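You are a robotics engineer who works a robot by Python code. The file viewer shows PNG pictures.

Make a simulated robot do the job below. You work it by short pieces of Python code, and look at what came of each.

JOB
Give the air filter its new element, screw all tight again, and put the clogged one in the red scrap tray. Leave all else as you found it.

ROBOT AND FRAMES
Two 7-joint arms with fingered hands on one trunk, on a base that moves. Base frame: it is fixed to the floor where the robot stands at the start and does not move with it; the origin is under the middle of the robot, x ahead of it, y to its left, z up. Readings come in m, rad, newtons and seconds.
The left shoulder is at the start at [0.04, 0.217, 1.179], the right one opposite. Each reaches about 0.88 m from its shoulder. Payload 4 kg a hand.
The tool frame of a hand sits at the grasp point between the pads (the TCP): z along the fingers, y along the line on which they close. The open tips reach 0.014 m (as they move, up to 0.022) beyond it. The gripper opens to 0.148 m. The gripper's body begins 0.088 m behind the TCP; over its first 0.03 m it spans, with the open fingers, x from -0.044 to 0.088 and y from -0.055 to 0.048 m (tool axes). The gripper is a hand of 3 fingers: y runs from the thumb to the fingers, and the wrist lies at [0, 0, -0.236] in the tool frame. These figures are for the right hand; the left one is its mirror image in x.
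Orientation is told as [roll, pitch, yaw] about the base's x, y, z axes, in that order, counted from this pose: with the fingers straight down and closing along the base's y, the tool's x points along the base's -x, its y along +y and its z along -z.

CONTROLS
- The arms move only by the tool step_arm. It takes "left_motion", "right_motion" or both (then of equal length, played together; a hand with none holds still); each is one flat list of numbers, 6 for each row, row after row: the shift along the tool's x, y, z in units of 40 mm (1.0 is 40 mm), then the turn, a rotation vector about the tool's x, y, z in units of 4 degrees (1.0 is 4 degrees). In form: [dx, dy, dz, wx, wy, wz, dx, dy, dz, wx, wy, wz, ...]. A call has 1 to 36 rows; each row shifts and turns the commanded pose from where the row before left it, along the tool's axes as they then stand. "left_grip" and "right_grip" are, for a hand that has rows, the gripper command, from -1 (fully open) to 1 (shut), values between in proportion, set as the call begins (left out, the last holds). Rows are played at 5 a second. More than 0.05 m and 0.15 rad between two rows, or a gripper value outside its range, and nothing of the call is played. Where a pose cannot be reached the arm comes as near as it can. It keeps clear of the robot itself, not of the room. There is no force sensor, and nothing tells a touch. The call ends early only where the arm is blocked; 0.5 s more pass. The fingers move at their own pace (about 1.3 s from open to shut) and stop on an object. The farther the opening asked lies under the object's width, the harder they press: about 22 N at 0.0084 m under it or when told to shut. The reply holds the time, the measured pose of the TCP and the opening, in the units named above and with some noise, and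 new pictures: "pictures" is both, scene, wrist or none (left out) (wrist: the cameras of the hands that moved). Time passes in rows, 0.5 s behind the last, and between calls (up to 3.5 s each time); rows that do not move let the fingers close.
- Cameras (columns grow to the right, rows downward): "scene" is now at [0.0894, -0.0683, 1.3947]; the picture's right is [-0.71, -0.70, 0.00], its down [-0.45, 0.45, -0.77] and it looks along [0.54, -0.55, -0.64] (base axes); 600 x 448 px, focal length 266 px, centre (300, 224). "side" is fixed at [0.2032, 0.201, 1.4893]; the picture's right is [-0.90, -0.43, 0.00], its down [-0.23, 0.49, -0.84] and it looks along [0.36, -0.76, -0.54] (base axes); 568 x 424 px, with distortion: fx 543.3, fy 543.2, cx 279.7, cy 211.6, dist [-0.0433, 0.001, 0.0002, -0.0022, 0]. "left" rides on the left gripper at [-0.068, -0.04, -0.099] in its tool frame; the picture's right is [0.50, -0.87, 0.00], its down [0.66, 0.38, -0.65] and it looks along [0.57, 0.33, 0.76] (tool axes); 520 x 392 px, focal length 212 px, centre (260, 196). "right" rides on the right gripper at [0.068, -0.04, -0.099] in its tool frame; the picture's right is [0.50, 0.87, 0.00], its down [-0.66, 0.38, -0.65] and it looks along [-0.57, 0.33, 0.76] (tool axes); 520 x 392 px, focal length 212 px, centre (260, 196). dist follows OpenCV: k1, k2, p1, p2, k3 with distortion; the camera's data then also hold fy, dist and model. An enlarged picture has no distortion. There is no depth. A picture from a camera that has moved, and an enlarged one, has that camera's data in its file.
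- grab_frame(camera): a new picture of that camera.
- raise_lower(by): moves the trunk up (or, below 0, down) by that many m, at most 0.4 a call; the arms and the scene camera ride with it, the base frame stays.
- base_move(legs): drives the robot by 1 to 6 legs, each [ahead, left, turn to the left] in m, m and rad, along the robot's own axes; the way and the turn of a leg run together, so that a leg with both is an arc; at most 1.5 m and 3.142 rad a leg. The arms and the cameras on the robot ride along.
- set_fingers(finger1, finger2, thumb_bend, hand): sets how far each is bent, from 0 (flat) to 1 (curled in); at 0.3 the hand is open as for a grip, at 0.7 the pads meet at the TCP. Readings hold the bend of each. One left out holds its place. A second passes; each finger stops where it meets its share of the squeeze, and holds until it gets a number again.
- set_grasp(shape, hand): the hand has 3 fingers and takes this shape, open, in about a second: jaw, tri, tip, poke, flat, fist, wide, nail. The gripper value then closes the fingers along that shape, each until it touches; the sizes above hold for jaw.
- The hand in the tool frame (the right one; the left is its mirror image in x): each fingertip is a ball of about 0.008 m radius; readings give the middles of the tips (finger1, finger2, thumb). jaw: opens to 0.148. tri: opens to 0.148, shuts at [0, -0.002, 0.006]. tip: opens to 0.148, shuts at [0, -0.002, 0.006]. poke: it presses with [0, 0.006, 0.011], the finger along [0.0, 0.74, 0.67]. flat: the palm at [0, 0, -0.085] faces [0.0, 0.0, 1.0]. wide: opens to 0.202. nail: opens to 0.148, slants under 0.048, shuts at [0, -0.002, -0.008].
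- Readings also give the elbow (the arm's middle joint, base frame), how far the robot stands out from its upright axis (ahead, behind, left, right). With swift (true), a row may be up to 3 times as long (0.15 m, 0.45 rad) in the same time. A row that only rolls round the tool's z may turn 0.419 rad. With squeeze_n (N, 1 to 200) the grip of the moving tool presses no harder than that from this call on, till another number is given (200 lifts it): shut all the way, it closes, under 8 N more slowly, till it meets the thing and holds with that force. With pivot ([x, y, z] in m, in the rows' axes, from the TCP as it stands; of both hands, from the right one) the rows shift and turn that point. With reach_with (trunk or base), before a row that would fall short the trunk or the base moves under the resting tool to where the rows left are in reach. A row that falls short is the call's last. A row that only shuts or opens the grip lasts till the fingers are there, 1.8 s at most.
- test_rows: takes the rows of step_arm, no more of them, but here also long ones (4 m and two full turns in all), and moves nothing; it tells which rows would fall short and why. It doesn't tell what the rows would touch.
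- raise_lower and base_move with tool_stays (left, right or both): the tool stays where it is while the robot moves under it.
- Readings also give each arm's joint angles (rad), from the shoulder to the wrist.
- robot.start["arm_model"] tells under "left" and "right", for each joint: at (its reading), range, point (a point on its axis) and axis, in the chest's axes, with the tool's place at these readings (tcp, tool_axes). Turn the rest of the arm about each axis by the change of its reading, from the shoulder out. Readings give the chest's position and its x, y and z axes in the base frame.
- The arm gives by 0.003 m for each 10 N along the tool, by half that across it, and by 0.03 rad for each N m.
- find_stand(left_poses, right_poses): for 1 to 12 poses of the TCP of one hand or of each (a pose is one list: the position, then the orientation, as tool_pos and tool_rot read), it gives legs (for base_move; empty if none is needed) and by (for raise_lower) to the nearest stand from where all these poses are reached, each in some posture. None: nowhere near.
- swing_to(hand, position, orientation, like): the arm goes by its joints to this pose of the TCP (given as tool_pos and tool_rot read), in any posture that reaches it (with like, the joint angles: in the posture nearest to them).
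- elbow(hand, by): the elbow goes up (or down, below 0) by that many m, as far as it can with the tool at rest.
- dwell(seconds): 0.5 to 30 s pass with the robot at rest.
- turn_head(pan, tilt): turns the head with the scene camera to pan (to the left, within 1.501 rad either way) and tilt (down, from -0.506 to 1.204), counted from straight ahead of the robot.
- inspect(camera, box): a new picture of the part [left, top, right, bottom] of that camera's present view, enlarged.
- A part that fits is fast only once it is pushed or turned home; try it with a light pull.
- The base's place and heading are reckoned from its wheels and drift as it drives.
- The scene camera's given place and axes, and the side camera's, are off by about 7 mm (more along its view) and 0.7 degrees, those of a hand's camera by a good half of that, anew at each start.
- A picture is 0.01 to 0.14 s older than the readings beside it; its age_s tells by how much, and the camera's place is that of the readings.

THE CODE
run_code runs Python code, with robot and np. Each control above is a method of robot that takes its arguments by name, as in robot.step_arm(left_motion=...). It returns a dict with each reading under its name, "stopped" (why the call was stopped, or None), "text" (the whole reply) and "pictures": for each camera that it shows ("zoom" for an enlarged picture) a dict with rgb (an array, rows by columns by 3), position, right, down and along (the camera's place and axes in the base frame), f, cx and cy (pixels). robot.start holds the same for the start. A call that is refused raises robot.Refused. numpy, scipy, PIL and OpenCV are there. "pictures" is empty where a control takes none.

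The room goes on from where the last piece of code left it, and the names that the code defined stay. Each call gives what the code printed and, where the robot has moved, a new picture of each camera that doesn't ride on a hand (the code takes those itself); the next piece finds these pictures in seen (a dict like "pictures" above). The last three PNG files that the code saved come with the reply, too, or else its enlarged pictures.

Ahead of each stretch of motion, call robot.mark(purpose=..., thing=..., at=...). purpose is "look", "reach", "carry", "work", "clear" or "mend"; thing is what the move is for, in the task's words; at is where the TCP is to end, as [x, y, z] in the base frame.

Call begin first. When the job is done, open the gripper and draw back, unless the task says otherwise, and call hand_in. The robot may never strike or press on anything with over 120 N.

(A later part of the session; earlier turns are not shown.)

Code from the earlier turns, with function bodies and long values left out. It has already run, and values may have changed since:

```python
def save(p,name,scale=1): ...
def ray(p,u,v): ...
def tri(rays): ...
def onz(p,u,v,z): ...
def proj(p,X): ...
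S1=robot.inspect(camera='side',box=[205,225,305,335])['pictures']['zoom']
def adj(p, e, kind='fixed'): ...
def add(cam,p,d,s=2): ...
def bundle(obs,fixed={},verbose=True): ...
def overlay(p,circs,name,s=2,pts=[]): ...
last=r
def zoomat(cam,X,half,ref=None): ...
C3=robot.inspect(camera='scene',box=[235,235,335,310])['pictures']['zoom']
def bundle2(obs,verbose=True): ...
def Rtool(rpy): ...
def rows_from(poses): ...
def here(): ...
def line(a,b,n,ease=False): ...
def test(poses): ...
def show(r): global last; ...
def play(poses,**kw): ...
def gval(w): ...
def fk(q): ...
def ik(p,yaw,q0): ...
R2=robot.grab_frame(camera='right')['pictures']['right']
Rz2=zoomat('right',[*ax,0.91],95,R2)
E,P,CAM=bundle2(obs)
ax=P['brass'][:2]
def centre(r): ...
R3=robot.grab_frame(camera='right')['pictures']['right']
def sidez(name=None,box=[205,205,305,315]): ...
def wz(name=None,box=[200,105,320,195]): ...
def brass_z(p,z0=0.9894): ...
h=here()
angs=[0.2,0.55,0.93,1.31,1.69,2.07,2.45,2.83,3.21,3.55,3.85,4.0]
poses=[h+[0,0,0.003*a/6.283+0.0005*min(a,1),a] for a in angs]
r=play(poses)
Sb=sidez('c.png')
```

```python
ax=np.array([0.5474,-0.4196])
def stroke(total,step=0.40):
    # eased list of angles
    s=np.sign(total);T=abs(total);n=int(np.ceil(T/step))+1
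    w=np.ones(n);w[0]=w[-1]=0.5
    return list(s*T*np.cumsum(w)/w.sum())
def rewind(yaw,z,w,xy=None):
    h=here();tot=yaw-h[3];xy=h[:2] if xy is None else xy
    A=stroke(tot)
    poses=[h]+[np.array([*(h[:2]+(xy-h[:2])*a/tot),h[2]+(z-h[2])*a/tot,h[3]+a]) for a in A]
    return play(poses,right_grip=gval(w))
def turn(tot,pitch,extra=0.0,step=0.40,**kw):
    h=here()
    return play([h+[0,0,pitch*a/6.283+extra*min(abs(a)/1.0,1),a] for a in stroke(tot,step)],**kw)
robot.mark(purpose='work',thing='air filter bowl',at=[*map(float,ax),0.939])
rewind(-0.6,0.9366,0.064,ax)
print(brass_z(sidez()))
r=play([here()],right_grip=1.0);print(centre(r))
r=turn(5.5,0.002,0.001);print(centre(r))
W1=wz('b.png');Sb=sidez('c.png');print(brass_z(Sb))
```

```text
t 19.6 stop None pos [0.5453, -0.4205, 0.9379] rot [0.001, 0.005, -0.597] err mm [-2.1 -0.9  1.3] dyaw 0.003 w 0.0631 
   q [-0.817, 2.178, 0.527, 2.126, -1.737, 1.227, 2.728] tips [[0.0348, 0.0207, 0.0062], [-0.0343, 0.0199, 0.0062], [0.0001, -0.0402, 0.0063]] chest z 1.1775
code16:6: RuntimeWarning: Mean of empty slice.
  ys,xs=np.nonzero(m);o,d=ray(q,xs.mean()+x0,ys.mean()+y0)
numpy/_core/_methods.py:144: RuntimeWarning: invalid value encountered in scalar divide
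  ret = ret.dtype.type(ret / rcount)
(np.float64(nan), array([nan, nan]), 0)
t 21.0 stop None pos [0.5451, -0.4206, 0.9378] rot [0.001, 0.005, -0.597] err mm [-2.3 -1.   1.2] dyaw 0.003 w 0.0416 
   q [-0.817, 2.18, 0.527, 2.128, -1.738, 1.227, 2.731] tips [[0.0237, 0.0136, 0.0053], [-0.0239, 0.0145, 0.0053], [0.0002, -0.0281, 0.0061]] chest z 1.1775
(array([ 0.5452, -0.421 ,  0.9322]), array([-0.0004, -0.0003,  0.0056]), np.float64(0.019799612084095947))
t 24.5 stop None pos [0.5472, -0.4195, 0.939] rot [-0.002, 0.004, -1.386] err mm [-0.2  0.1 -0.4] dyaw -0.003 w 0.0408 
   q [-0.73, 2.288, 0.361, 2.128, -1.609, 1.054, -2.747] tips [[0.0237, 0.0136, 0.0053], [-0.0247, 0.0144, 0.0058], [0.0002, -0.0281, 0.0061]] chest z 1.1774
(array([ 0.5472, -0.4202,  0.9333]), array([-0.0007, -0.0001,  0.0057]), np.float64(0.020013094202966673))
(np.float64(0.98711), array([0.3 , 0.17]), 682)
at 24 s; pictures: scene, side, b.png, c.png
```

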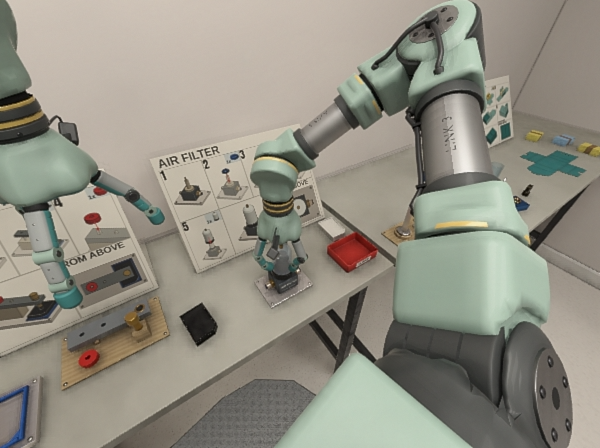

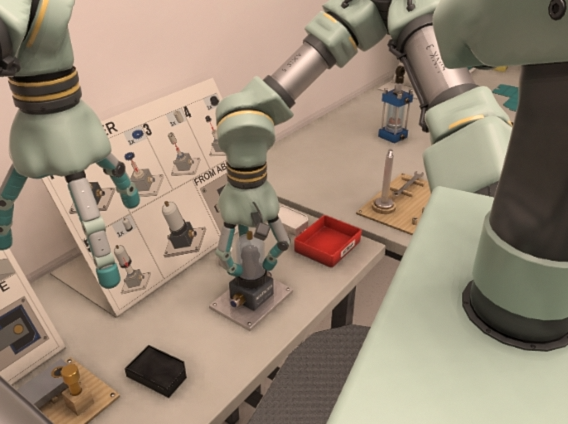

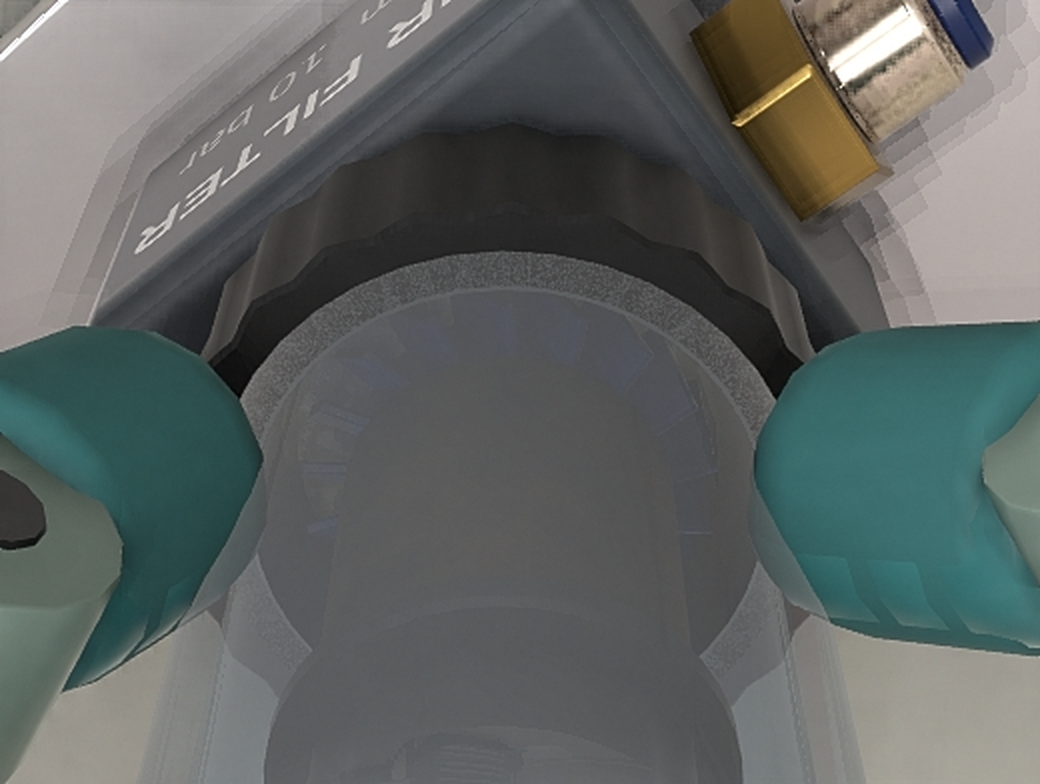

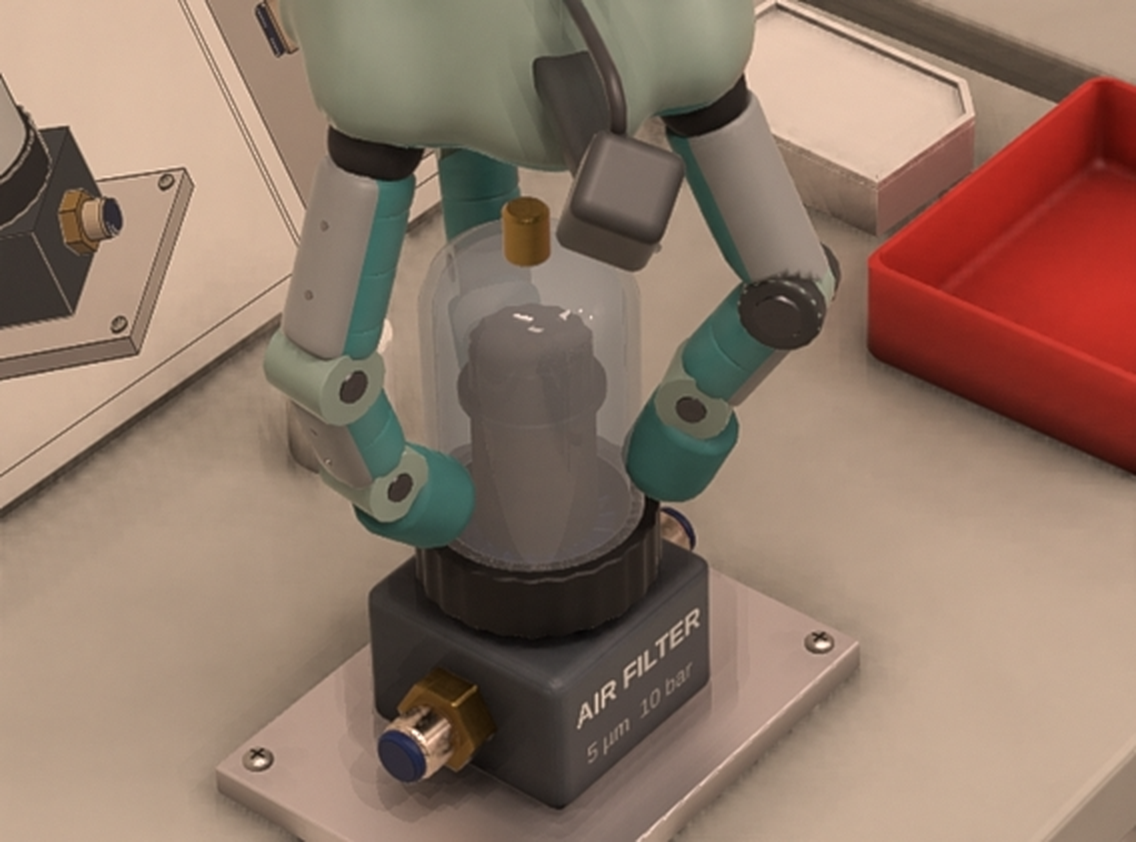

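```python
rewind(-0.6,0.9383,0.064,ax)
r=play([here()],right_grip=1.0);print(centre(r))
r=turn(5.5,0.002,0.0015);print(centre(r))
W1=wz('b.png');Sb=sidez('c.png');print(brass_z(Sb))
```

```text
t 29.0 stop None pos [0.5478, -0.4211, 0.9406] rot [0.004, 0.001, -0.604] err mm [ 0.4 -1.5  2.3] dyaw -0.004 w 0.0632 
   q [-0.81, 2.185, 0.517, 2.124, -1.73, 1.216, 2.737] tips [[0.0332, 0.0199, 0.0059], [-0.0347, 0.0191, 0.0059], [0.0007, -0.0398, 0.0069]] chest z 1.1799
t 30.9 stop None pos [0.5473, -0.421, 0.9395] rot [0.002, 0.002, -0.599] err mm [-0.1 -1.4  1.2] dyaw 0.001 w 0.0417 
   q [-0.81, 2.185, 0.517, 2.124, -1.73, 1.215, 2.733] tips [[0.0255, 0.0147, 0.0051], [-0.0224, 0.0139, 0.0063], [-0.0002, -0.027, 0.0044]] chest z 1.1794
(array([ 0.5461, -0.4195,  0.9342]), array([0.0018, 0.0005, 0.0053]), np.float64(0.019620505422934517))
t 34.4 stop None pos [0.5474, -0.4206, 0.9422] rot [0.003, -0.003, -1.38] err mm [ 0.  -1.   0.6] dyaw 0.003 w 0.0415 
   q [-0.723, 2.293, 0.356, 2.129, -1.613, 1.052, -2.747] tips [[0.0244, 0.0145, 0.0047], [-0.0241, 0.014, 0.0053], [-0.0004, -0.0284, 0.0056]] chest z 1.1783
(array([ 0.5472, -0.4204,  0.937 ]), array([ 0.0003, -0.0002,  0.0052]), np.float64(0.020222970652549535))
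(np.float64(0.98883), array([0.37, 0.21]), 672)
at 34 s; pictures: scene, side, b.png, c.png
```

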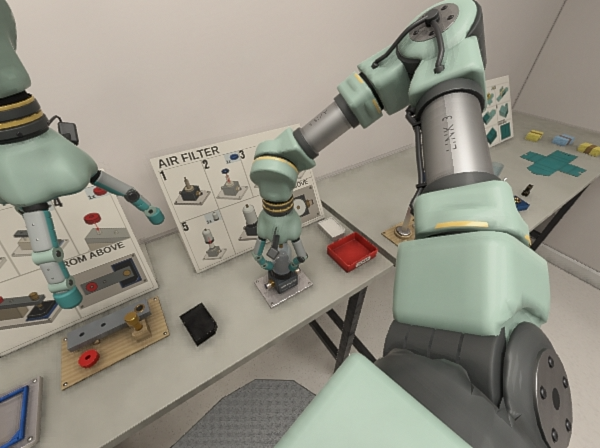

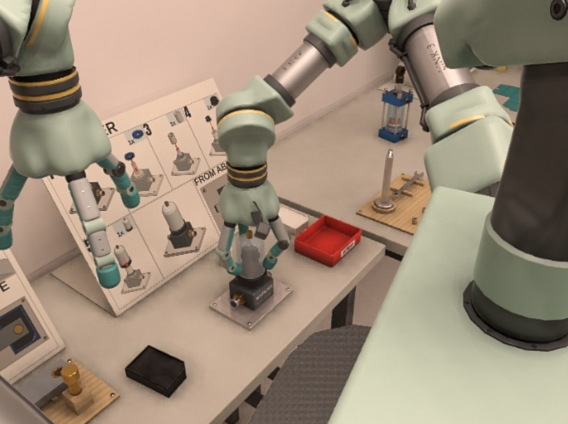

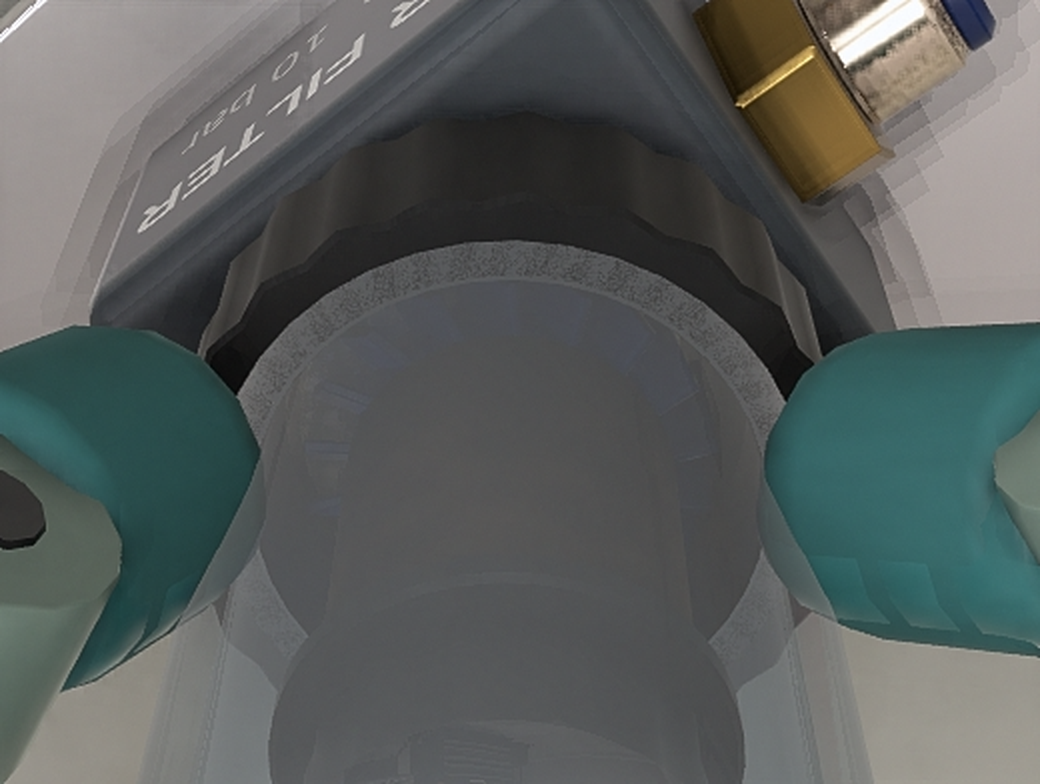

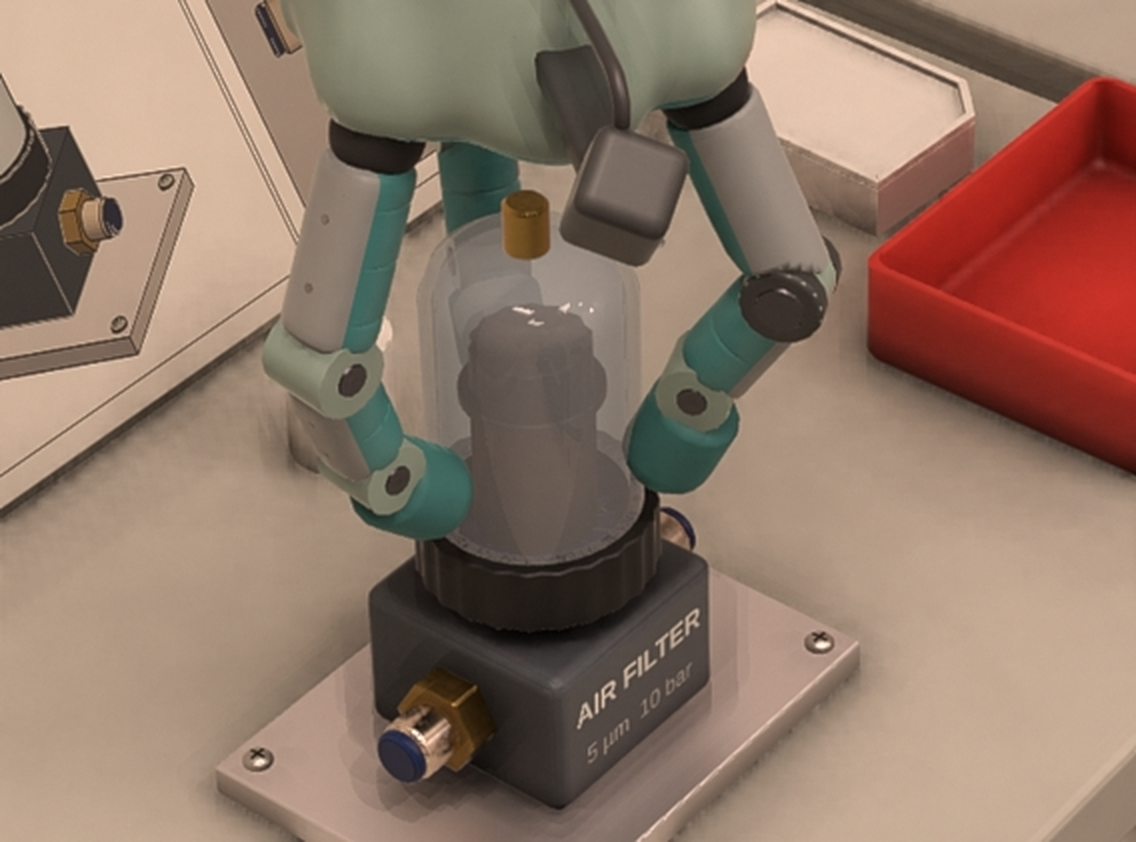

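```python
rewind(-0.6,0.9400,0.064,ax)
r=play([here()],right_grip=1.0);print(centre(r))
r=turn(5.5,0.002,0.0015);print(centre(r))
W1=wz('b.png');Sb=sidez('c.png');print(brass_z(Sb))
```

```text
t 39.6 stop None pos [0.547, -0.4184, 0.9415] rot [0.003, 0.001, -0.599] err mm [-0.4  1.2  1.5] dyaw 0.001 w 0.0642 
   q [-0.808, 2.183, 0.527, 2.126, -1.73, 1.229, 2.728] tips [[0.0342, 0.0194, 0.0061], [-0.0337, 0.0205, 0.0065], [-0.0005, -0.0396, 0.0055]] chest z 1.1788
t 41.0 stop None pos [0.5472, -0.4183, 0.9412] rot [0.003, 0.001, -0.599] err mm [-0.2  1.3  1.2] dyaw 0.001 w 0.0437 
   q [-0.808, 2.183, 0.527, 2.126, -1.73, 1.229, 2.73] tips [[0.0245, 0.0139, 0.0052], [-0.0236, 0.0142, 0.0063], [0.0008, -0.03, 0.005]] chest z 1.1788
(array([ 0.5461, -0.4192,  0.9357]), array([ 0.0004, -0.0014,  0.0055]), np.float64(0.02059187935427891))
t 44.5 stop None pos [0.5488, -0.4205, 0.9433] rot [0.002, 0.002, -1.382] err mm [ 1.4 -0.9  0. ] dyaw 0.001 w 0.043 
   q [-0.716, 2.286, 0.358, 2.131, -1.606, 1.058, -2.754] tips [[0.0245, 0.0139, 0.0052], [-0.0236, 0.015, 0.0065], [-0.0002, -0.0292, 0.0048]] chest z 1.179
(array([ 0.5481, -0.4205,  0.9378]), array([ 0.0001, -0.0007,  0.0055]), np.float64(0.02045586626289282))
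(np.float64(0.99043), array([0., 0.]), 684)
at 45 s; pictures: scene, side, b.png, c.png
```

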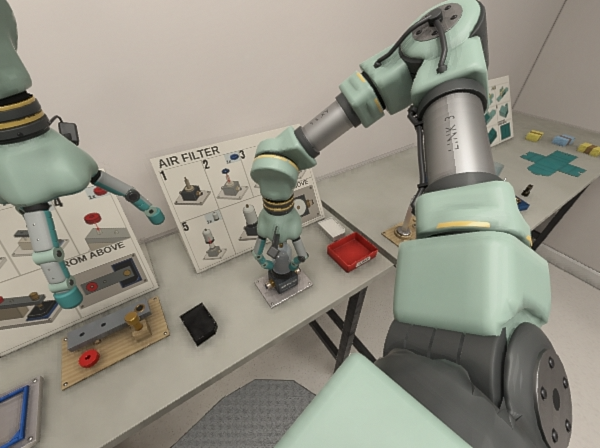

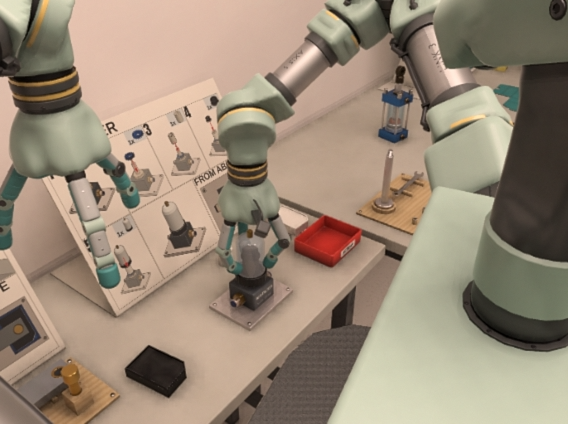

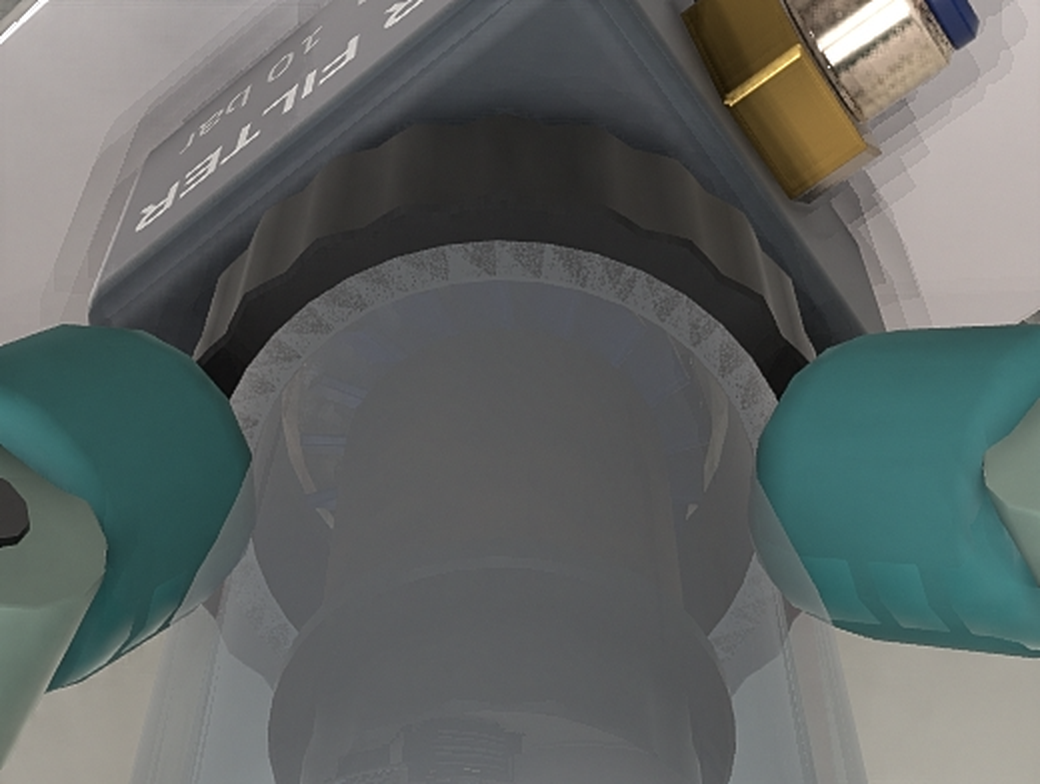

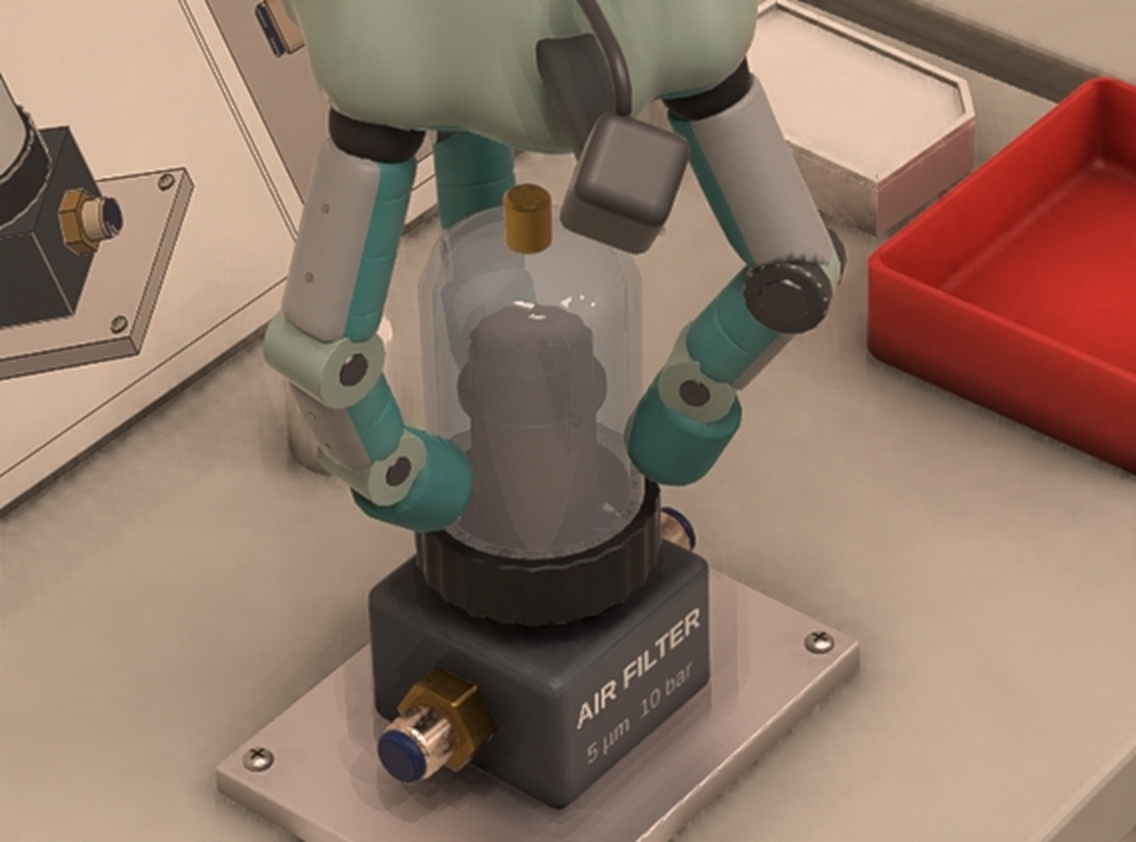

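```python
robot.mark(purpose='work',thing='air filter bowl',at=[*map(float,ax),0.946])
r=play(line(here(),here()+[0,0,0.003,0],2));print(centre(r))
W1=wz('b.png');Sb=sidez('c.png');print(brass_z(Sb))
```

```text
t 45.3 stop None pos [0.5483, -0.4196, 0.9473] rot [0.002, 0.004, -1.384] err mm [0.9 0.  1. ] dyaw -0.001 w 0.043 
   q [-0.709, 2.285, 0.36, 2.128, -1.597, 1.065, -2.765] tips [[0.0245, 0.0139, 0.0052], [-0.0236, 0.015, 0.0065], [-0.0002, -0.0292, 0.0048]] chest z 1.179
(array([ 0.5476, -0.4196,  0.9418]), array([ 0.0001, -0.0007,  0.0055]), np.float64(0.02045586626289282))
(np.float64(0.99329), array([0.31, 0.17]), 685)
at 45 s; pictures: scene, side, b.png, c.png
```

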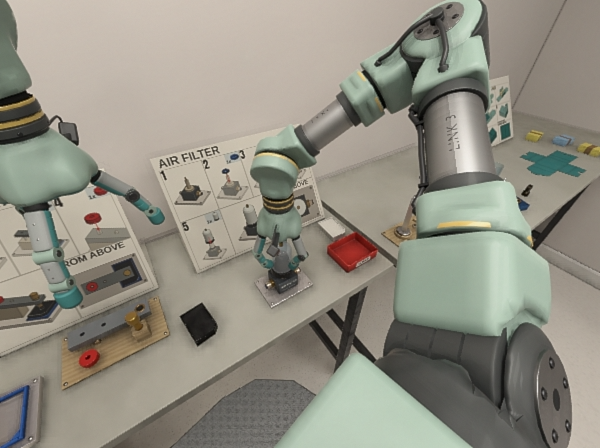

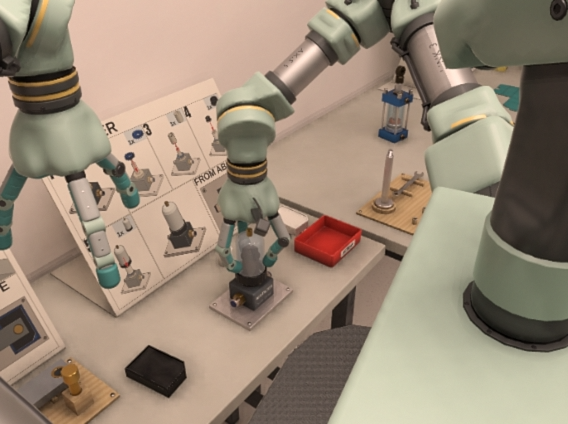

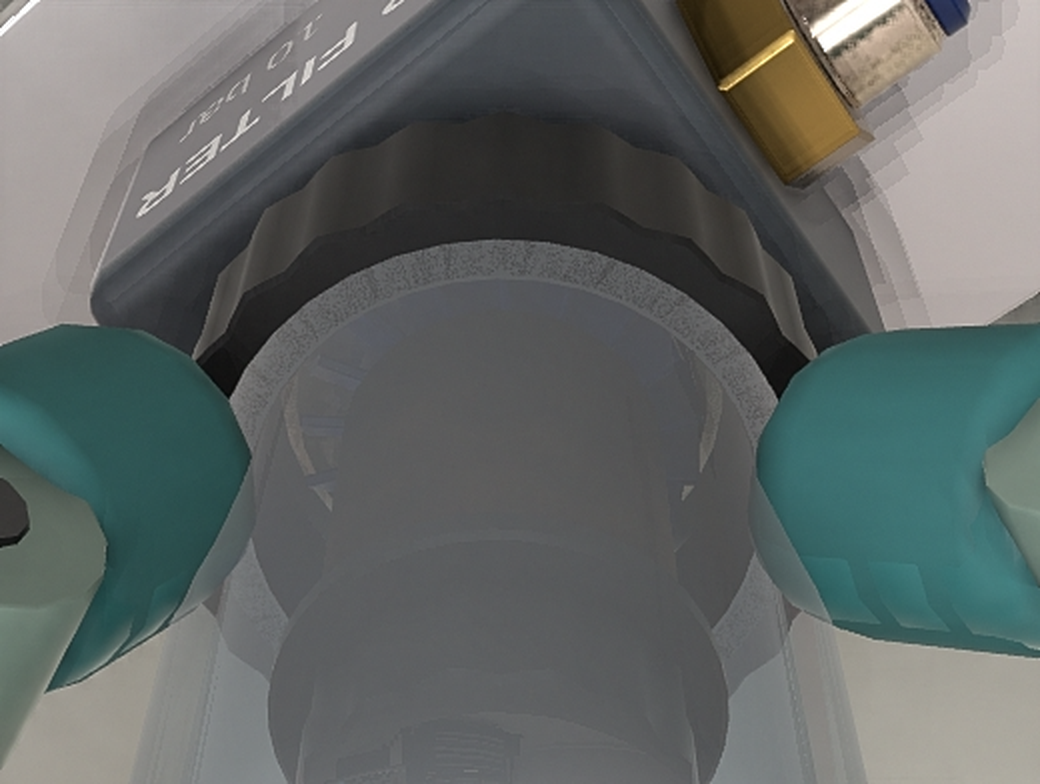

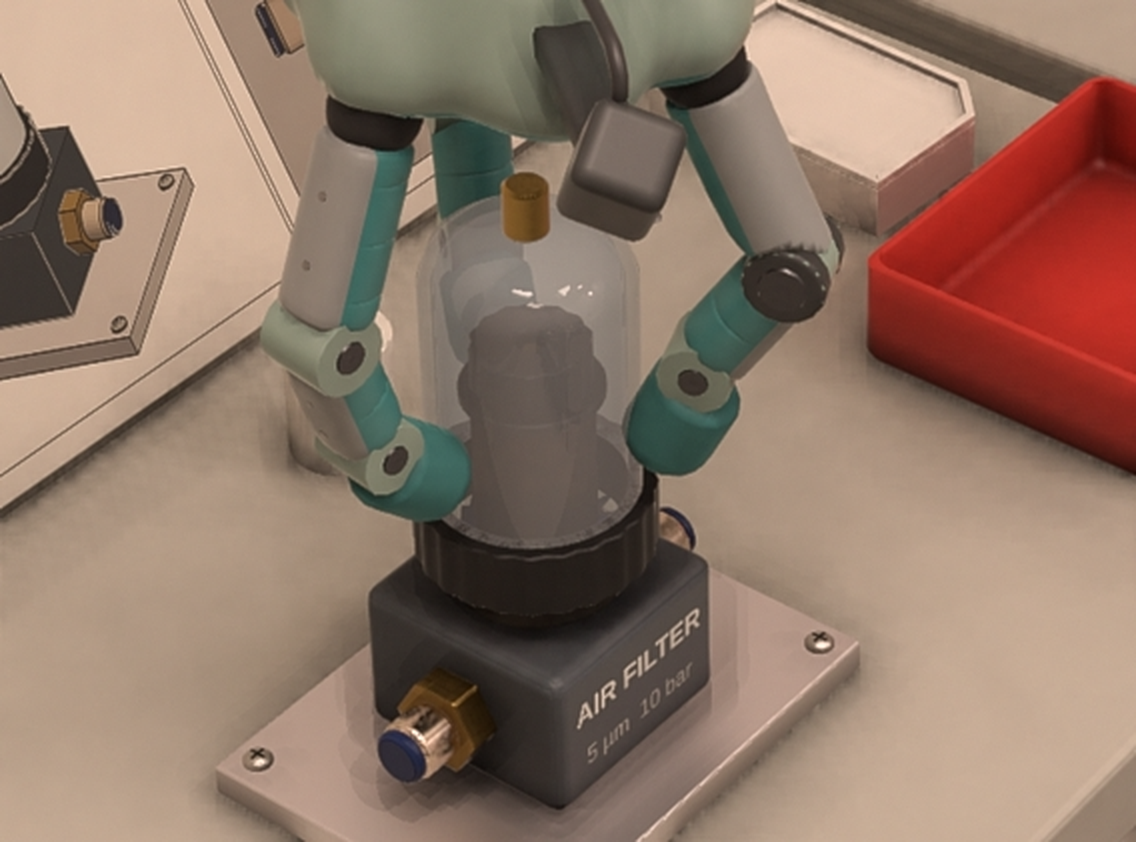

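```python
q=CAM('right',R2)
print('black',[onz(q,u/2,v/2,0.868)[:2] for u,v in [(838,184),(927,189),(858,312),(800,215)]])
print('white',[onz(q,u/2,v/2,0.868)[:2] for u,v in [(107,232),(180,243),(93,246)]])
print('red',[onz(q,u/2,v/2,0.879)[:2] for u,v in [(232,213),(15,190),(170,5)]])
print('edge',[onz(q,u/2,v/2,0.852)[:2] for u,v in [(915,2),(1038,24)]])
el=P['el'][:2]
circs=[(ax,0.896,0.0265),(ax,0.912,0.0265),(ax,0.9455,0.0155),(ax,0.959,0.013),(el,0.8835,0.013),(el,0.852,0.013)]
overlay(CAM('side',S1),circs,'a.png');overlay(CAM('scene',C3),circs,'b.png');overlay(CAM('right',Rz2),circs,'c.png')
```

```text
black [array([ 0.5515, -0.2413]), array([ 0.558 , -0.1903]), array([ 0.6363, -0.1942]), array([ 0.5671, -0.2564])]
white [array([ 0.5454, -0.664 ]), array([ 0.555 , -0.6249]), array([ 0.5527, -0.6785])]
red [array([ 0.5376, -0.5772]), array([ 0.5172, -0.6861]), array([ 0.4538, -0.5592])]
edge [array([ 0.4773, -0.2271]), array([ 0.49  , -0.1637])]
at 45 s; pictures: a.png, b.png, c.png
```

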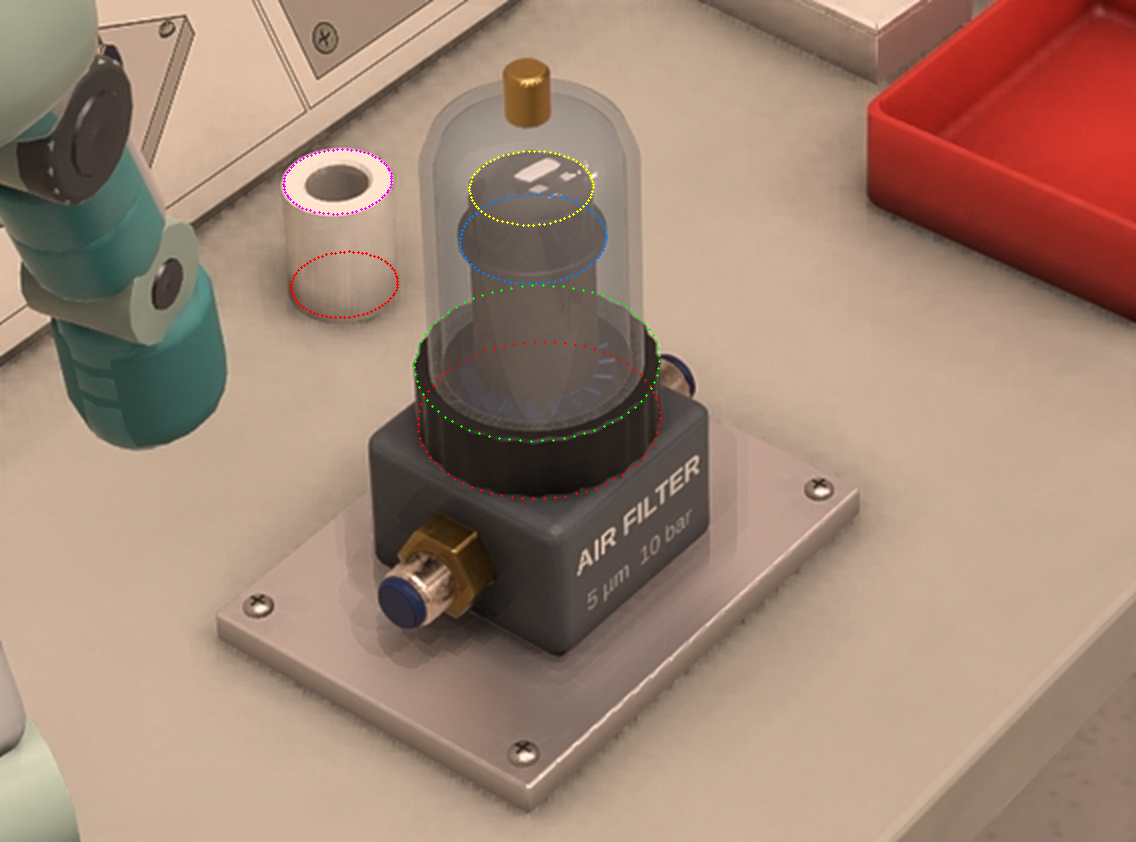

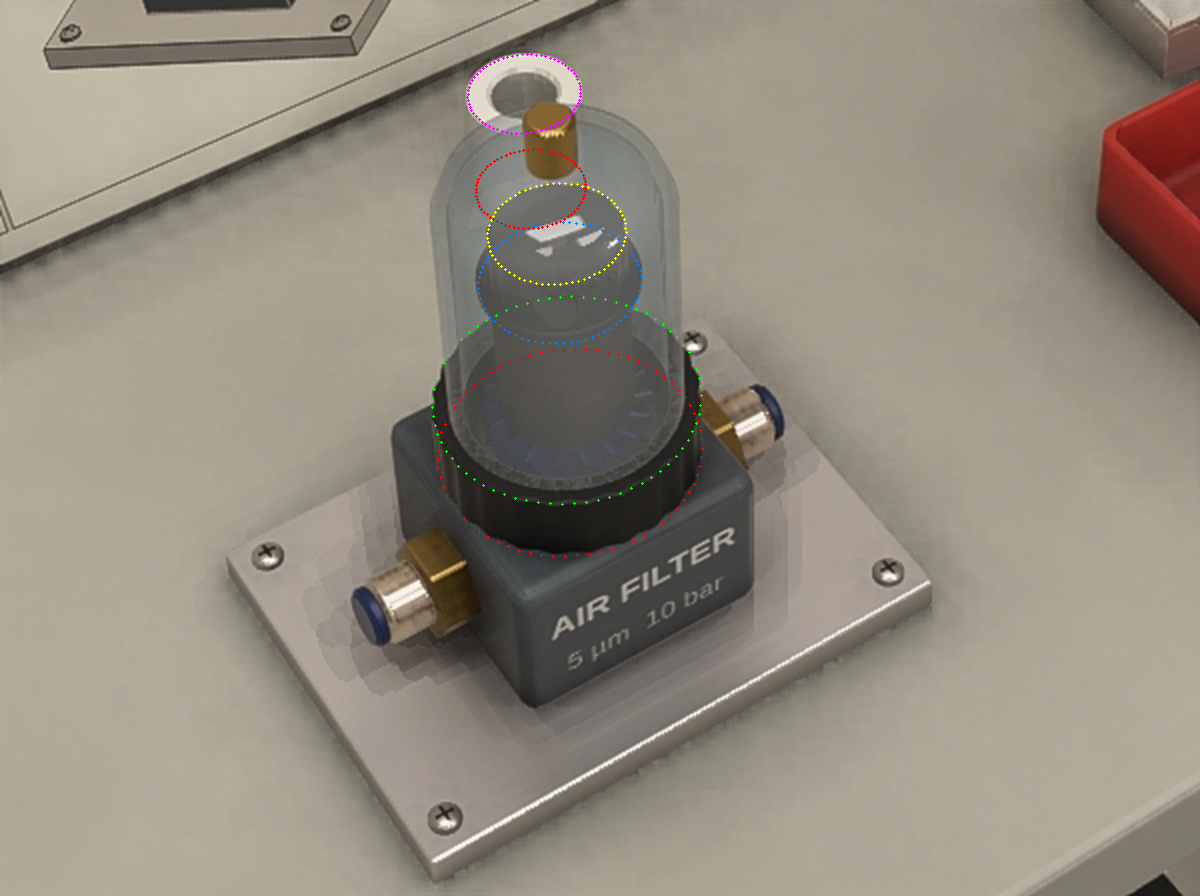

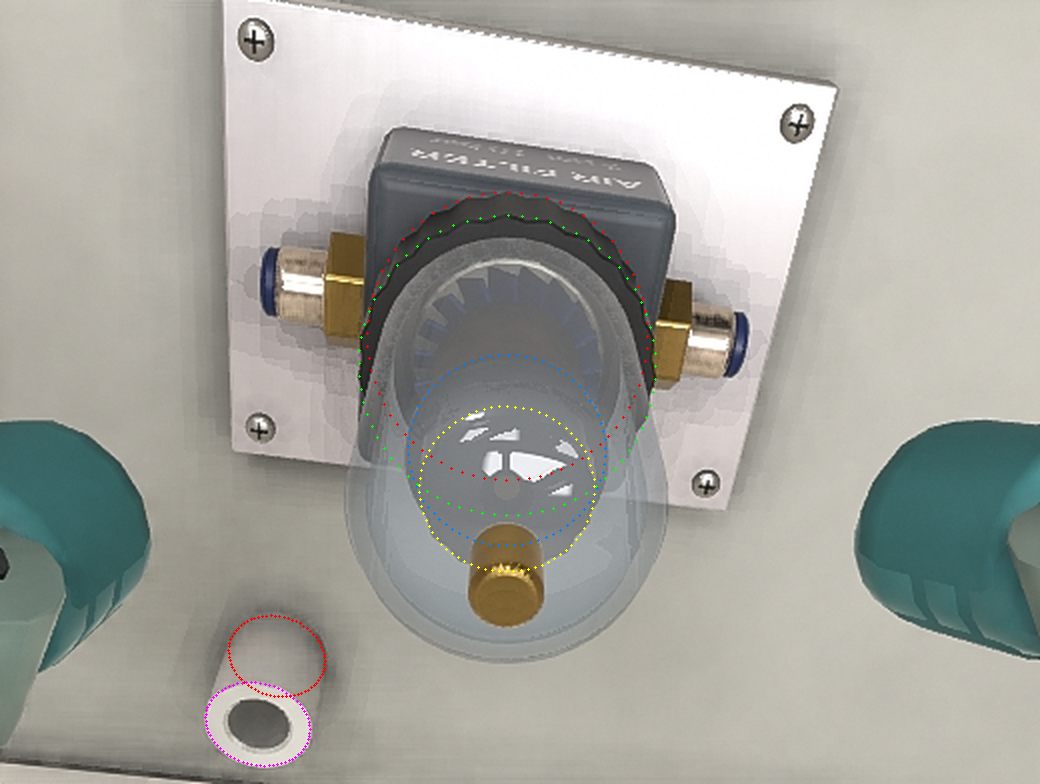

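```python
def path(wps,yaw,n,rad=0.025,ys=0.0,ye=1.0,slow_end=1.0):
    h=here();W=[h[:3]]+[np.array(w,float) for w in wps];pts=[W[0]]
    for i in range(1,len(W)-1):
        a,b,c=W[i-1],W[i],W[i+1]
        rr=rad[i-1] if isinstance(rad,(list,tuple)) else rad
        r1=min(rr,np.linalg.norm(b-a)*0.5);r2=min(rr,np.linalg.norm(c-b)*0.5)
        p0=b+(a-b)/np.linalg.norm(a-b)*r1;p2=b+(c-b)/np.linalg.norm(c-b)*r2
        pts+=[(1-t)**2*p0+2*t*(1-t)*b+t*t*p2 for t in np.linspace(0,1,15)]
    pts.append(W[-1]);pts=np.array(pts);s=np.r_[0,np.cumsum(np.linalg.norm(np.diff(pts,axis=0),axis=1)+1e-9)]
    t=np.arange(1,n+1)/n;u=(1-0.8*slow_end)*t+0.8*slow_end*(3*t*t-2*t**3)
    k=np.clip((t-ys)/(ye-ys),0,1);k=0.75*k+0.25*(3*k*k-2*k**3)
    return [np.array([*(np.interp(x*s[-1],s,pts[:,j]) for j in range(3)),h[3]+(yaw-h[3])*kk]) for x,kk in zip(u,k)]
def steps(poses):
    A=np.diff(np.array([here()]+poses),axis=0);return np.round(np.linalg.norm(A[:,:3],axis=1).max(),3),np.round(abs(A[:,3]).max(),3)
bowl_xy=np.array([0.524,-0.299])
poses=path([[*ax,1.022],[*bowl_xy,1.012],[*bowl_xy,0.897]],2.95,18,rad=[0.02,0.04],ys=0.15,ye=0.95)
poses+=line(poses[-1],[*bowl_xy,0.891,2.95],2)
print(steps(poses));test(poses)
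robot.mark(purpose='carry',thing='air filter bowl',at=[*map(float,bowl_xy),0.891])
r=play(poses);print(centre(r))
Sb=sidez('c.png',[170,235,300,365]);W1=wz('b.png')
```

```text
(np.float64(0.023), np.float64(0.152))
every row is in reach
right fingertips at the last pose, as now bent (base frame): [[0.545, -0.318, 0.887], [0.498, -0.31, 0.886], [0.529, -0.271, 0.887]]
Traceback (most recent call last):
  File "code22", line 21, in <module>
    r=play(poses);print(centre(r))
  File "code11", line 69, in play
    r=robot.step_arm(right_motion=rows,**kw)
Refused: row 10 steps farther than a row can; nothing moved
at 45 s; pictures: scene, side
```

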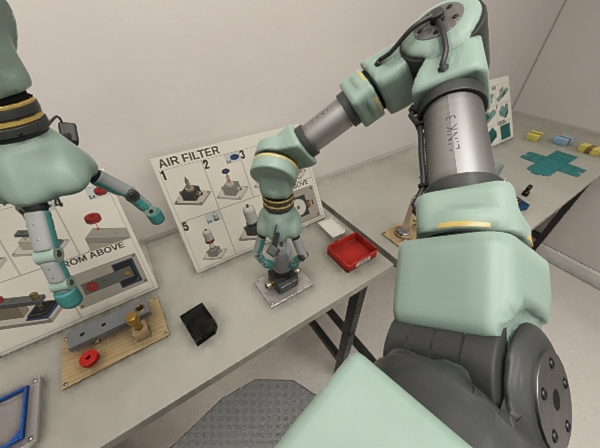

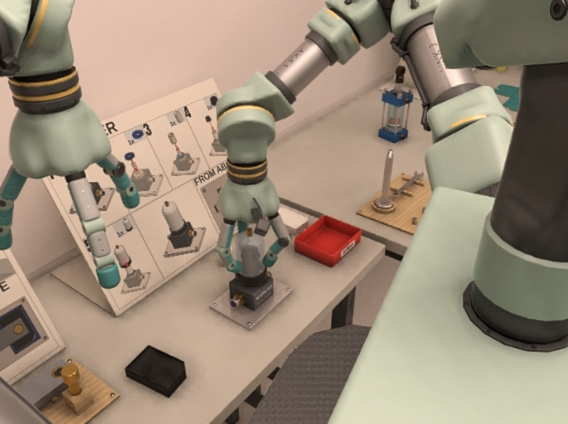

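```python
def path(wps,yaw,n,rad=0.025,y0=0,slow_end=1.0,ymax=0.146,yn=None):
    h=here();W=[h[:3]]+[np.array(w,float) for w in wps];pts=[W[0]]
    for i in range(1,len(W)-1):
        a,b,c=W[i-1],W[i],W[i+1]
        rr=rad[i-1] if isinstance(rad,(list,tuple)) else rad
        r1=min(rr,np.linalg.norm(b-a)*0.5);r2=min(rr,np.linalg.norm(c-b)*0.5)
        p0=b+(a-b)/np.linalg.norm(a-b)*r1;p2=b+(c-b)/np.linalg.norm(c-b)*r2
        pts+=[(1-t)**2*p0+2*t*(1-t)*b+t*t*p2 for t in np.linspace(0,1,15)]
    pts.append(W[-1]);pts=np.array(pts);s=np.r_[0,np.cumsum(np.linalg.norm(np.diff(pts,axis=0),axis=1)+1e-9)]
    t=np.arange(1,n+1)/n;u=(1-0.8*slow_end)*t+0.8*slow_end*(3*t*t-2*t**3)
    yn=n if yn is None else yn
    dy=np.clip((yaw-h[3])/(yn-y0),-ymax,ymax);Y=h[3]+dy*np.clip(np.arange(1,n+1)-y0,0,yn-y0)
    return [np.array([*(np.interp(x*s[-1],s,pts[:,j]) for j in range(3)),y]) for x,y in zip(u,Y)]
def leftclear(poses):
    Lp=np.array(last['left_tool_pos']);th=[Lp+[0,-0.082,-0.006],Lp+[0,-0.07,0.05],Lp+[0,-0.04,0.1]]
    return round(min(np.linalg.norm(q[:3]+Rtool([0,0,q[3]])@[0.073,-0.043,-0.107]-t) for q in poses for t in th),3)
poses=path([[*ax,1.024],[*(ax+0.65*(bowl_xy-ax)),1.008],[*bowl_xy,0.955],[*bowl_xy,0.897]],2.7,17,rad=[0.02,0.03,0.03],y0=2)
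poses+=line(poses[-1],[*bowl_xy,0.891,poses[-1][3]],2)
print(steps(poses),leftclear(poses));print(np.array([[np.linalg.norm(q[:2]-ax),q[2]-0.0403,q[3]] for q in poses]))
```

```text
(np.float64(0.022), np.float64(0.146)) 0.066
[[0.     0.9113 4.9   ]
 [0.     0.9206 4.9   ]
 [0.     0.9334 4.754 ]
 [0.     0.9491 4.608 ]
 [0.0002 0.9672 4.462 ]
 [0.0125 0.9804 4.316 ]
 [0.0334 0.977  4.17  ]
 [0.055  0.9725 4.024 ]
 [0.0757 0.9642 3.878 ]
 [0.0931 0.9508 3.732 ]
 [0.1067 0.9344 3.586 ]
 [0.1166 0.9172 3.44  ]
 [0.1216 0.8998 3.294 ]
 [0.1228 0.8842 3.148 ]
 [0.1228 0.8714 3.002 ]
 [0.1228 0.8621 2.856 ]
 [0.1228 0.8567 2.71  ]
 [0.1228 0.8537 2.71  ]
 [0.1228 0.8507 2.71  ]]
at 45 s; pictures: none, as the robot has not moved
```

```python
robot.mark(purpose='carry',thing='air filter bowl',at=[*map(float,bowl_xy),0.891])
r=play(poses);print(centre(r))
Sb=sidez('c.png',[170,235,300,365]);W2=wz('b.png')
```

```text
t 49.4 stop None pos [0.5237, -0.3009, 0.8909] rot [0.001, 0.005, 2.708] err mm [-0.3 -1.9 -0.1] dyaw -0.002 w 0.0431 
   q [-1.045, 2.496, 0.651, 2.279, -1.885, 1.023, 0.044] tips [[0.0245, 0.0139, 0.0052], [-0.0231, 0.0151, 0.0048], [-0.0005, -0.028, 0.0048]] chest z 1.1787
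(array([ 0.5241, -0.301 ,  0.886 ]), array([ 0.0003, -0.0001,  0.0049]), np.float64(0.0199240825654384))
at 49 s; pictures: scene, side, c.png, b.png
```

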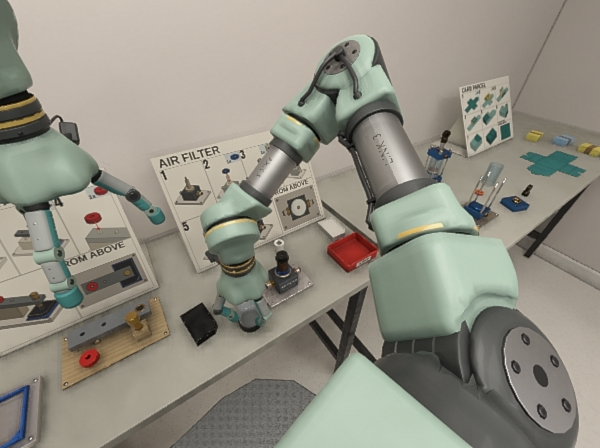

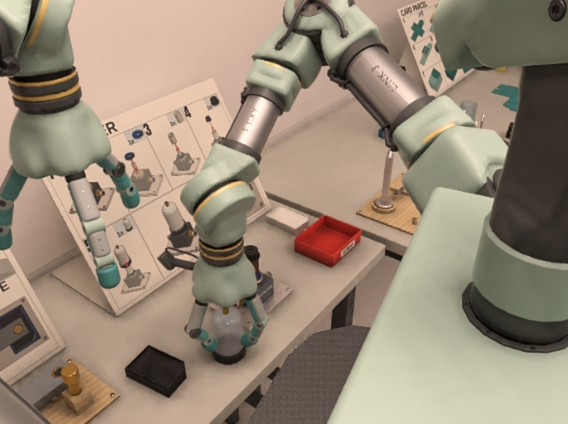

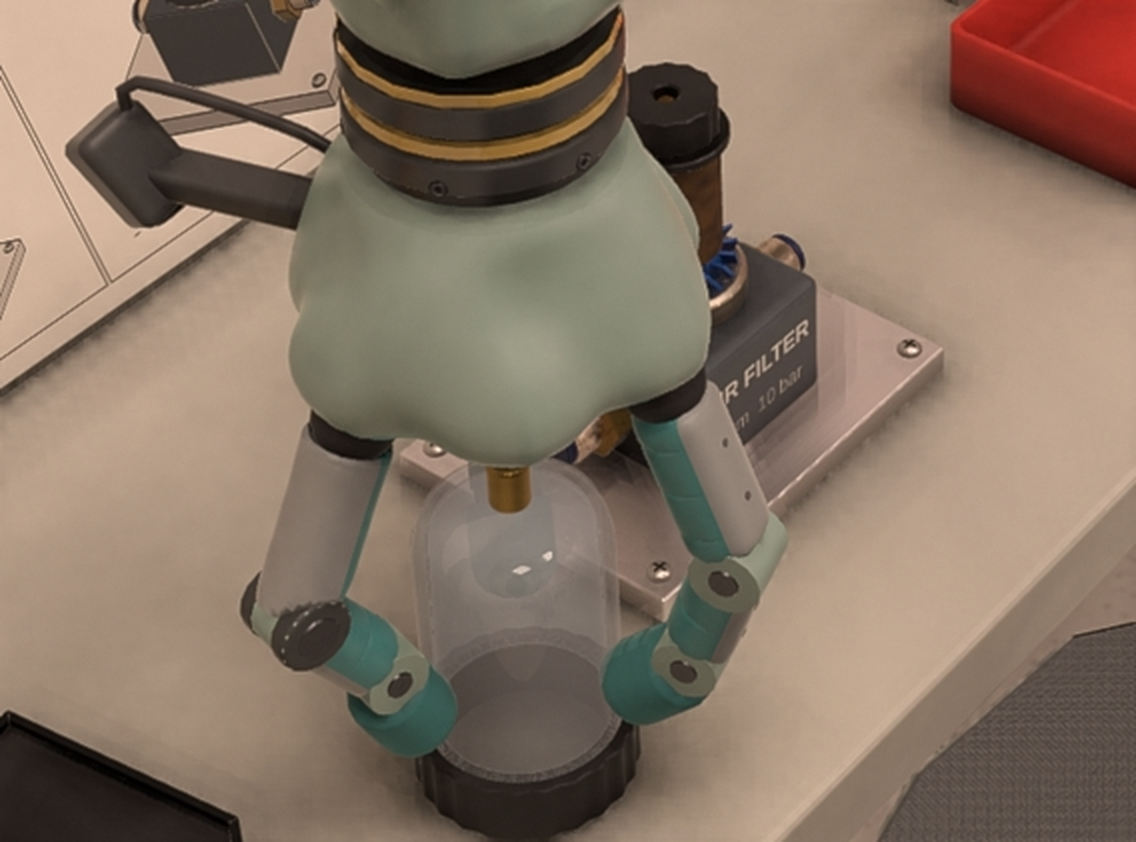

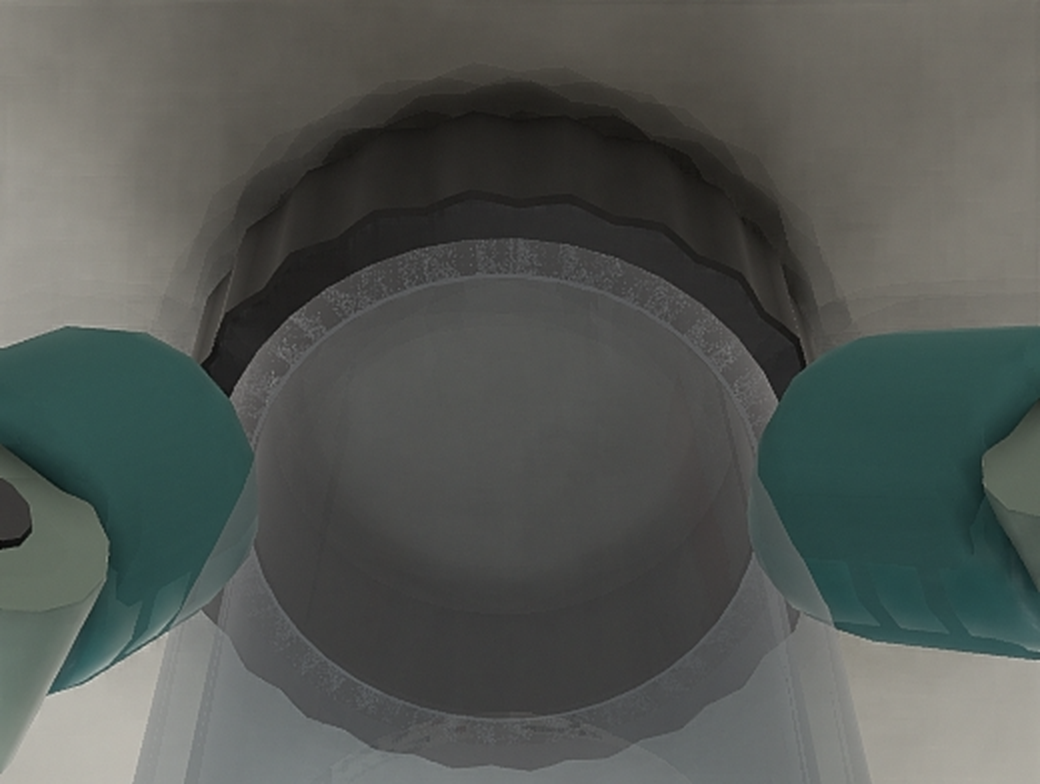

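```python
robot.mark(purpose='clear',thing='air filter bowl',at=[*map(float,bowl_xy),0.97])
r=play([here()],right_grip=gval(0.062))
robot.mark(purpose='reach',thing='black knob on the element',at=[*map(float,ax),0.959])
poses=path([[*bowl_xy,0.995],[*ax,1.005],[*ax,0.988]],0.1,18,rad=[0.03,0.02])
print(steps(poses),leftclear(poses))
r=play(poses)
R4=robot.grab_frame(camera='right')['pictures']['right'];save(R4,'a.png',2)
Rz4=zoomat('right',[*ax,0.935],55,R4);Sk=sidez();
circs=[(ax,0.9445,0.0155),(ax,0.947,0.0155),(ax,0.959,0.013),(ax,0.912,0.013)]
overlay(CAM('right',Rz4),circs,'b.png');overlay(CAM('side',Sk),circs,'c.png')
```

```text
t 50.6 stop None pos [0.5236, -0.3005, 0.891] rot [0.002, 0.004, 2.71] err mm [-0.4 -1.5  0. ] dyaw -0.0 w 0.0611 
   q [-1.045, 2.496, 0.653, 2.281, -1.885, 1.021, 0.044] tips [[0.0328, 0.0202, 0.0061], [-0.0335, 0.0197, 0.0062], [0.0001, -0.0395, 0.0062]] chest z 1.1787
(np.float64(0.018), np.float64(0.145)) 0.161
t 54.7 stop None pos [0.5471, -0.42, 0.9873] rot [0.003, 0.003, 0.098] err mm [-0.3 -0.4 -0.7] dyaw -0.002 w 0.0609 
   q [-0.763, 2.117, 0.672, 2.115, -1.737, 1.463, 1.918] tips [[0.0328, 0.0191, 0.006], [-0.0335, 0.0197, 0.0062], [0.0001, -0.0395, 0.0062]] chest z 1.1773
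at 55 s; pictures: scene, side, a.png, b.png, c.png
```

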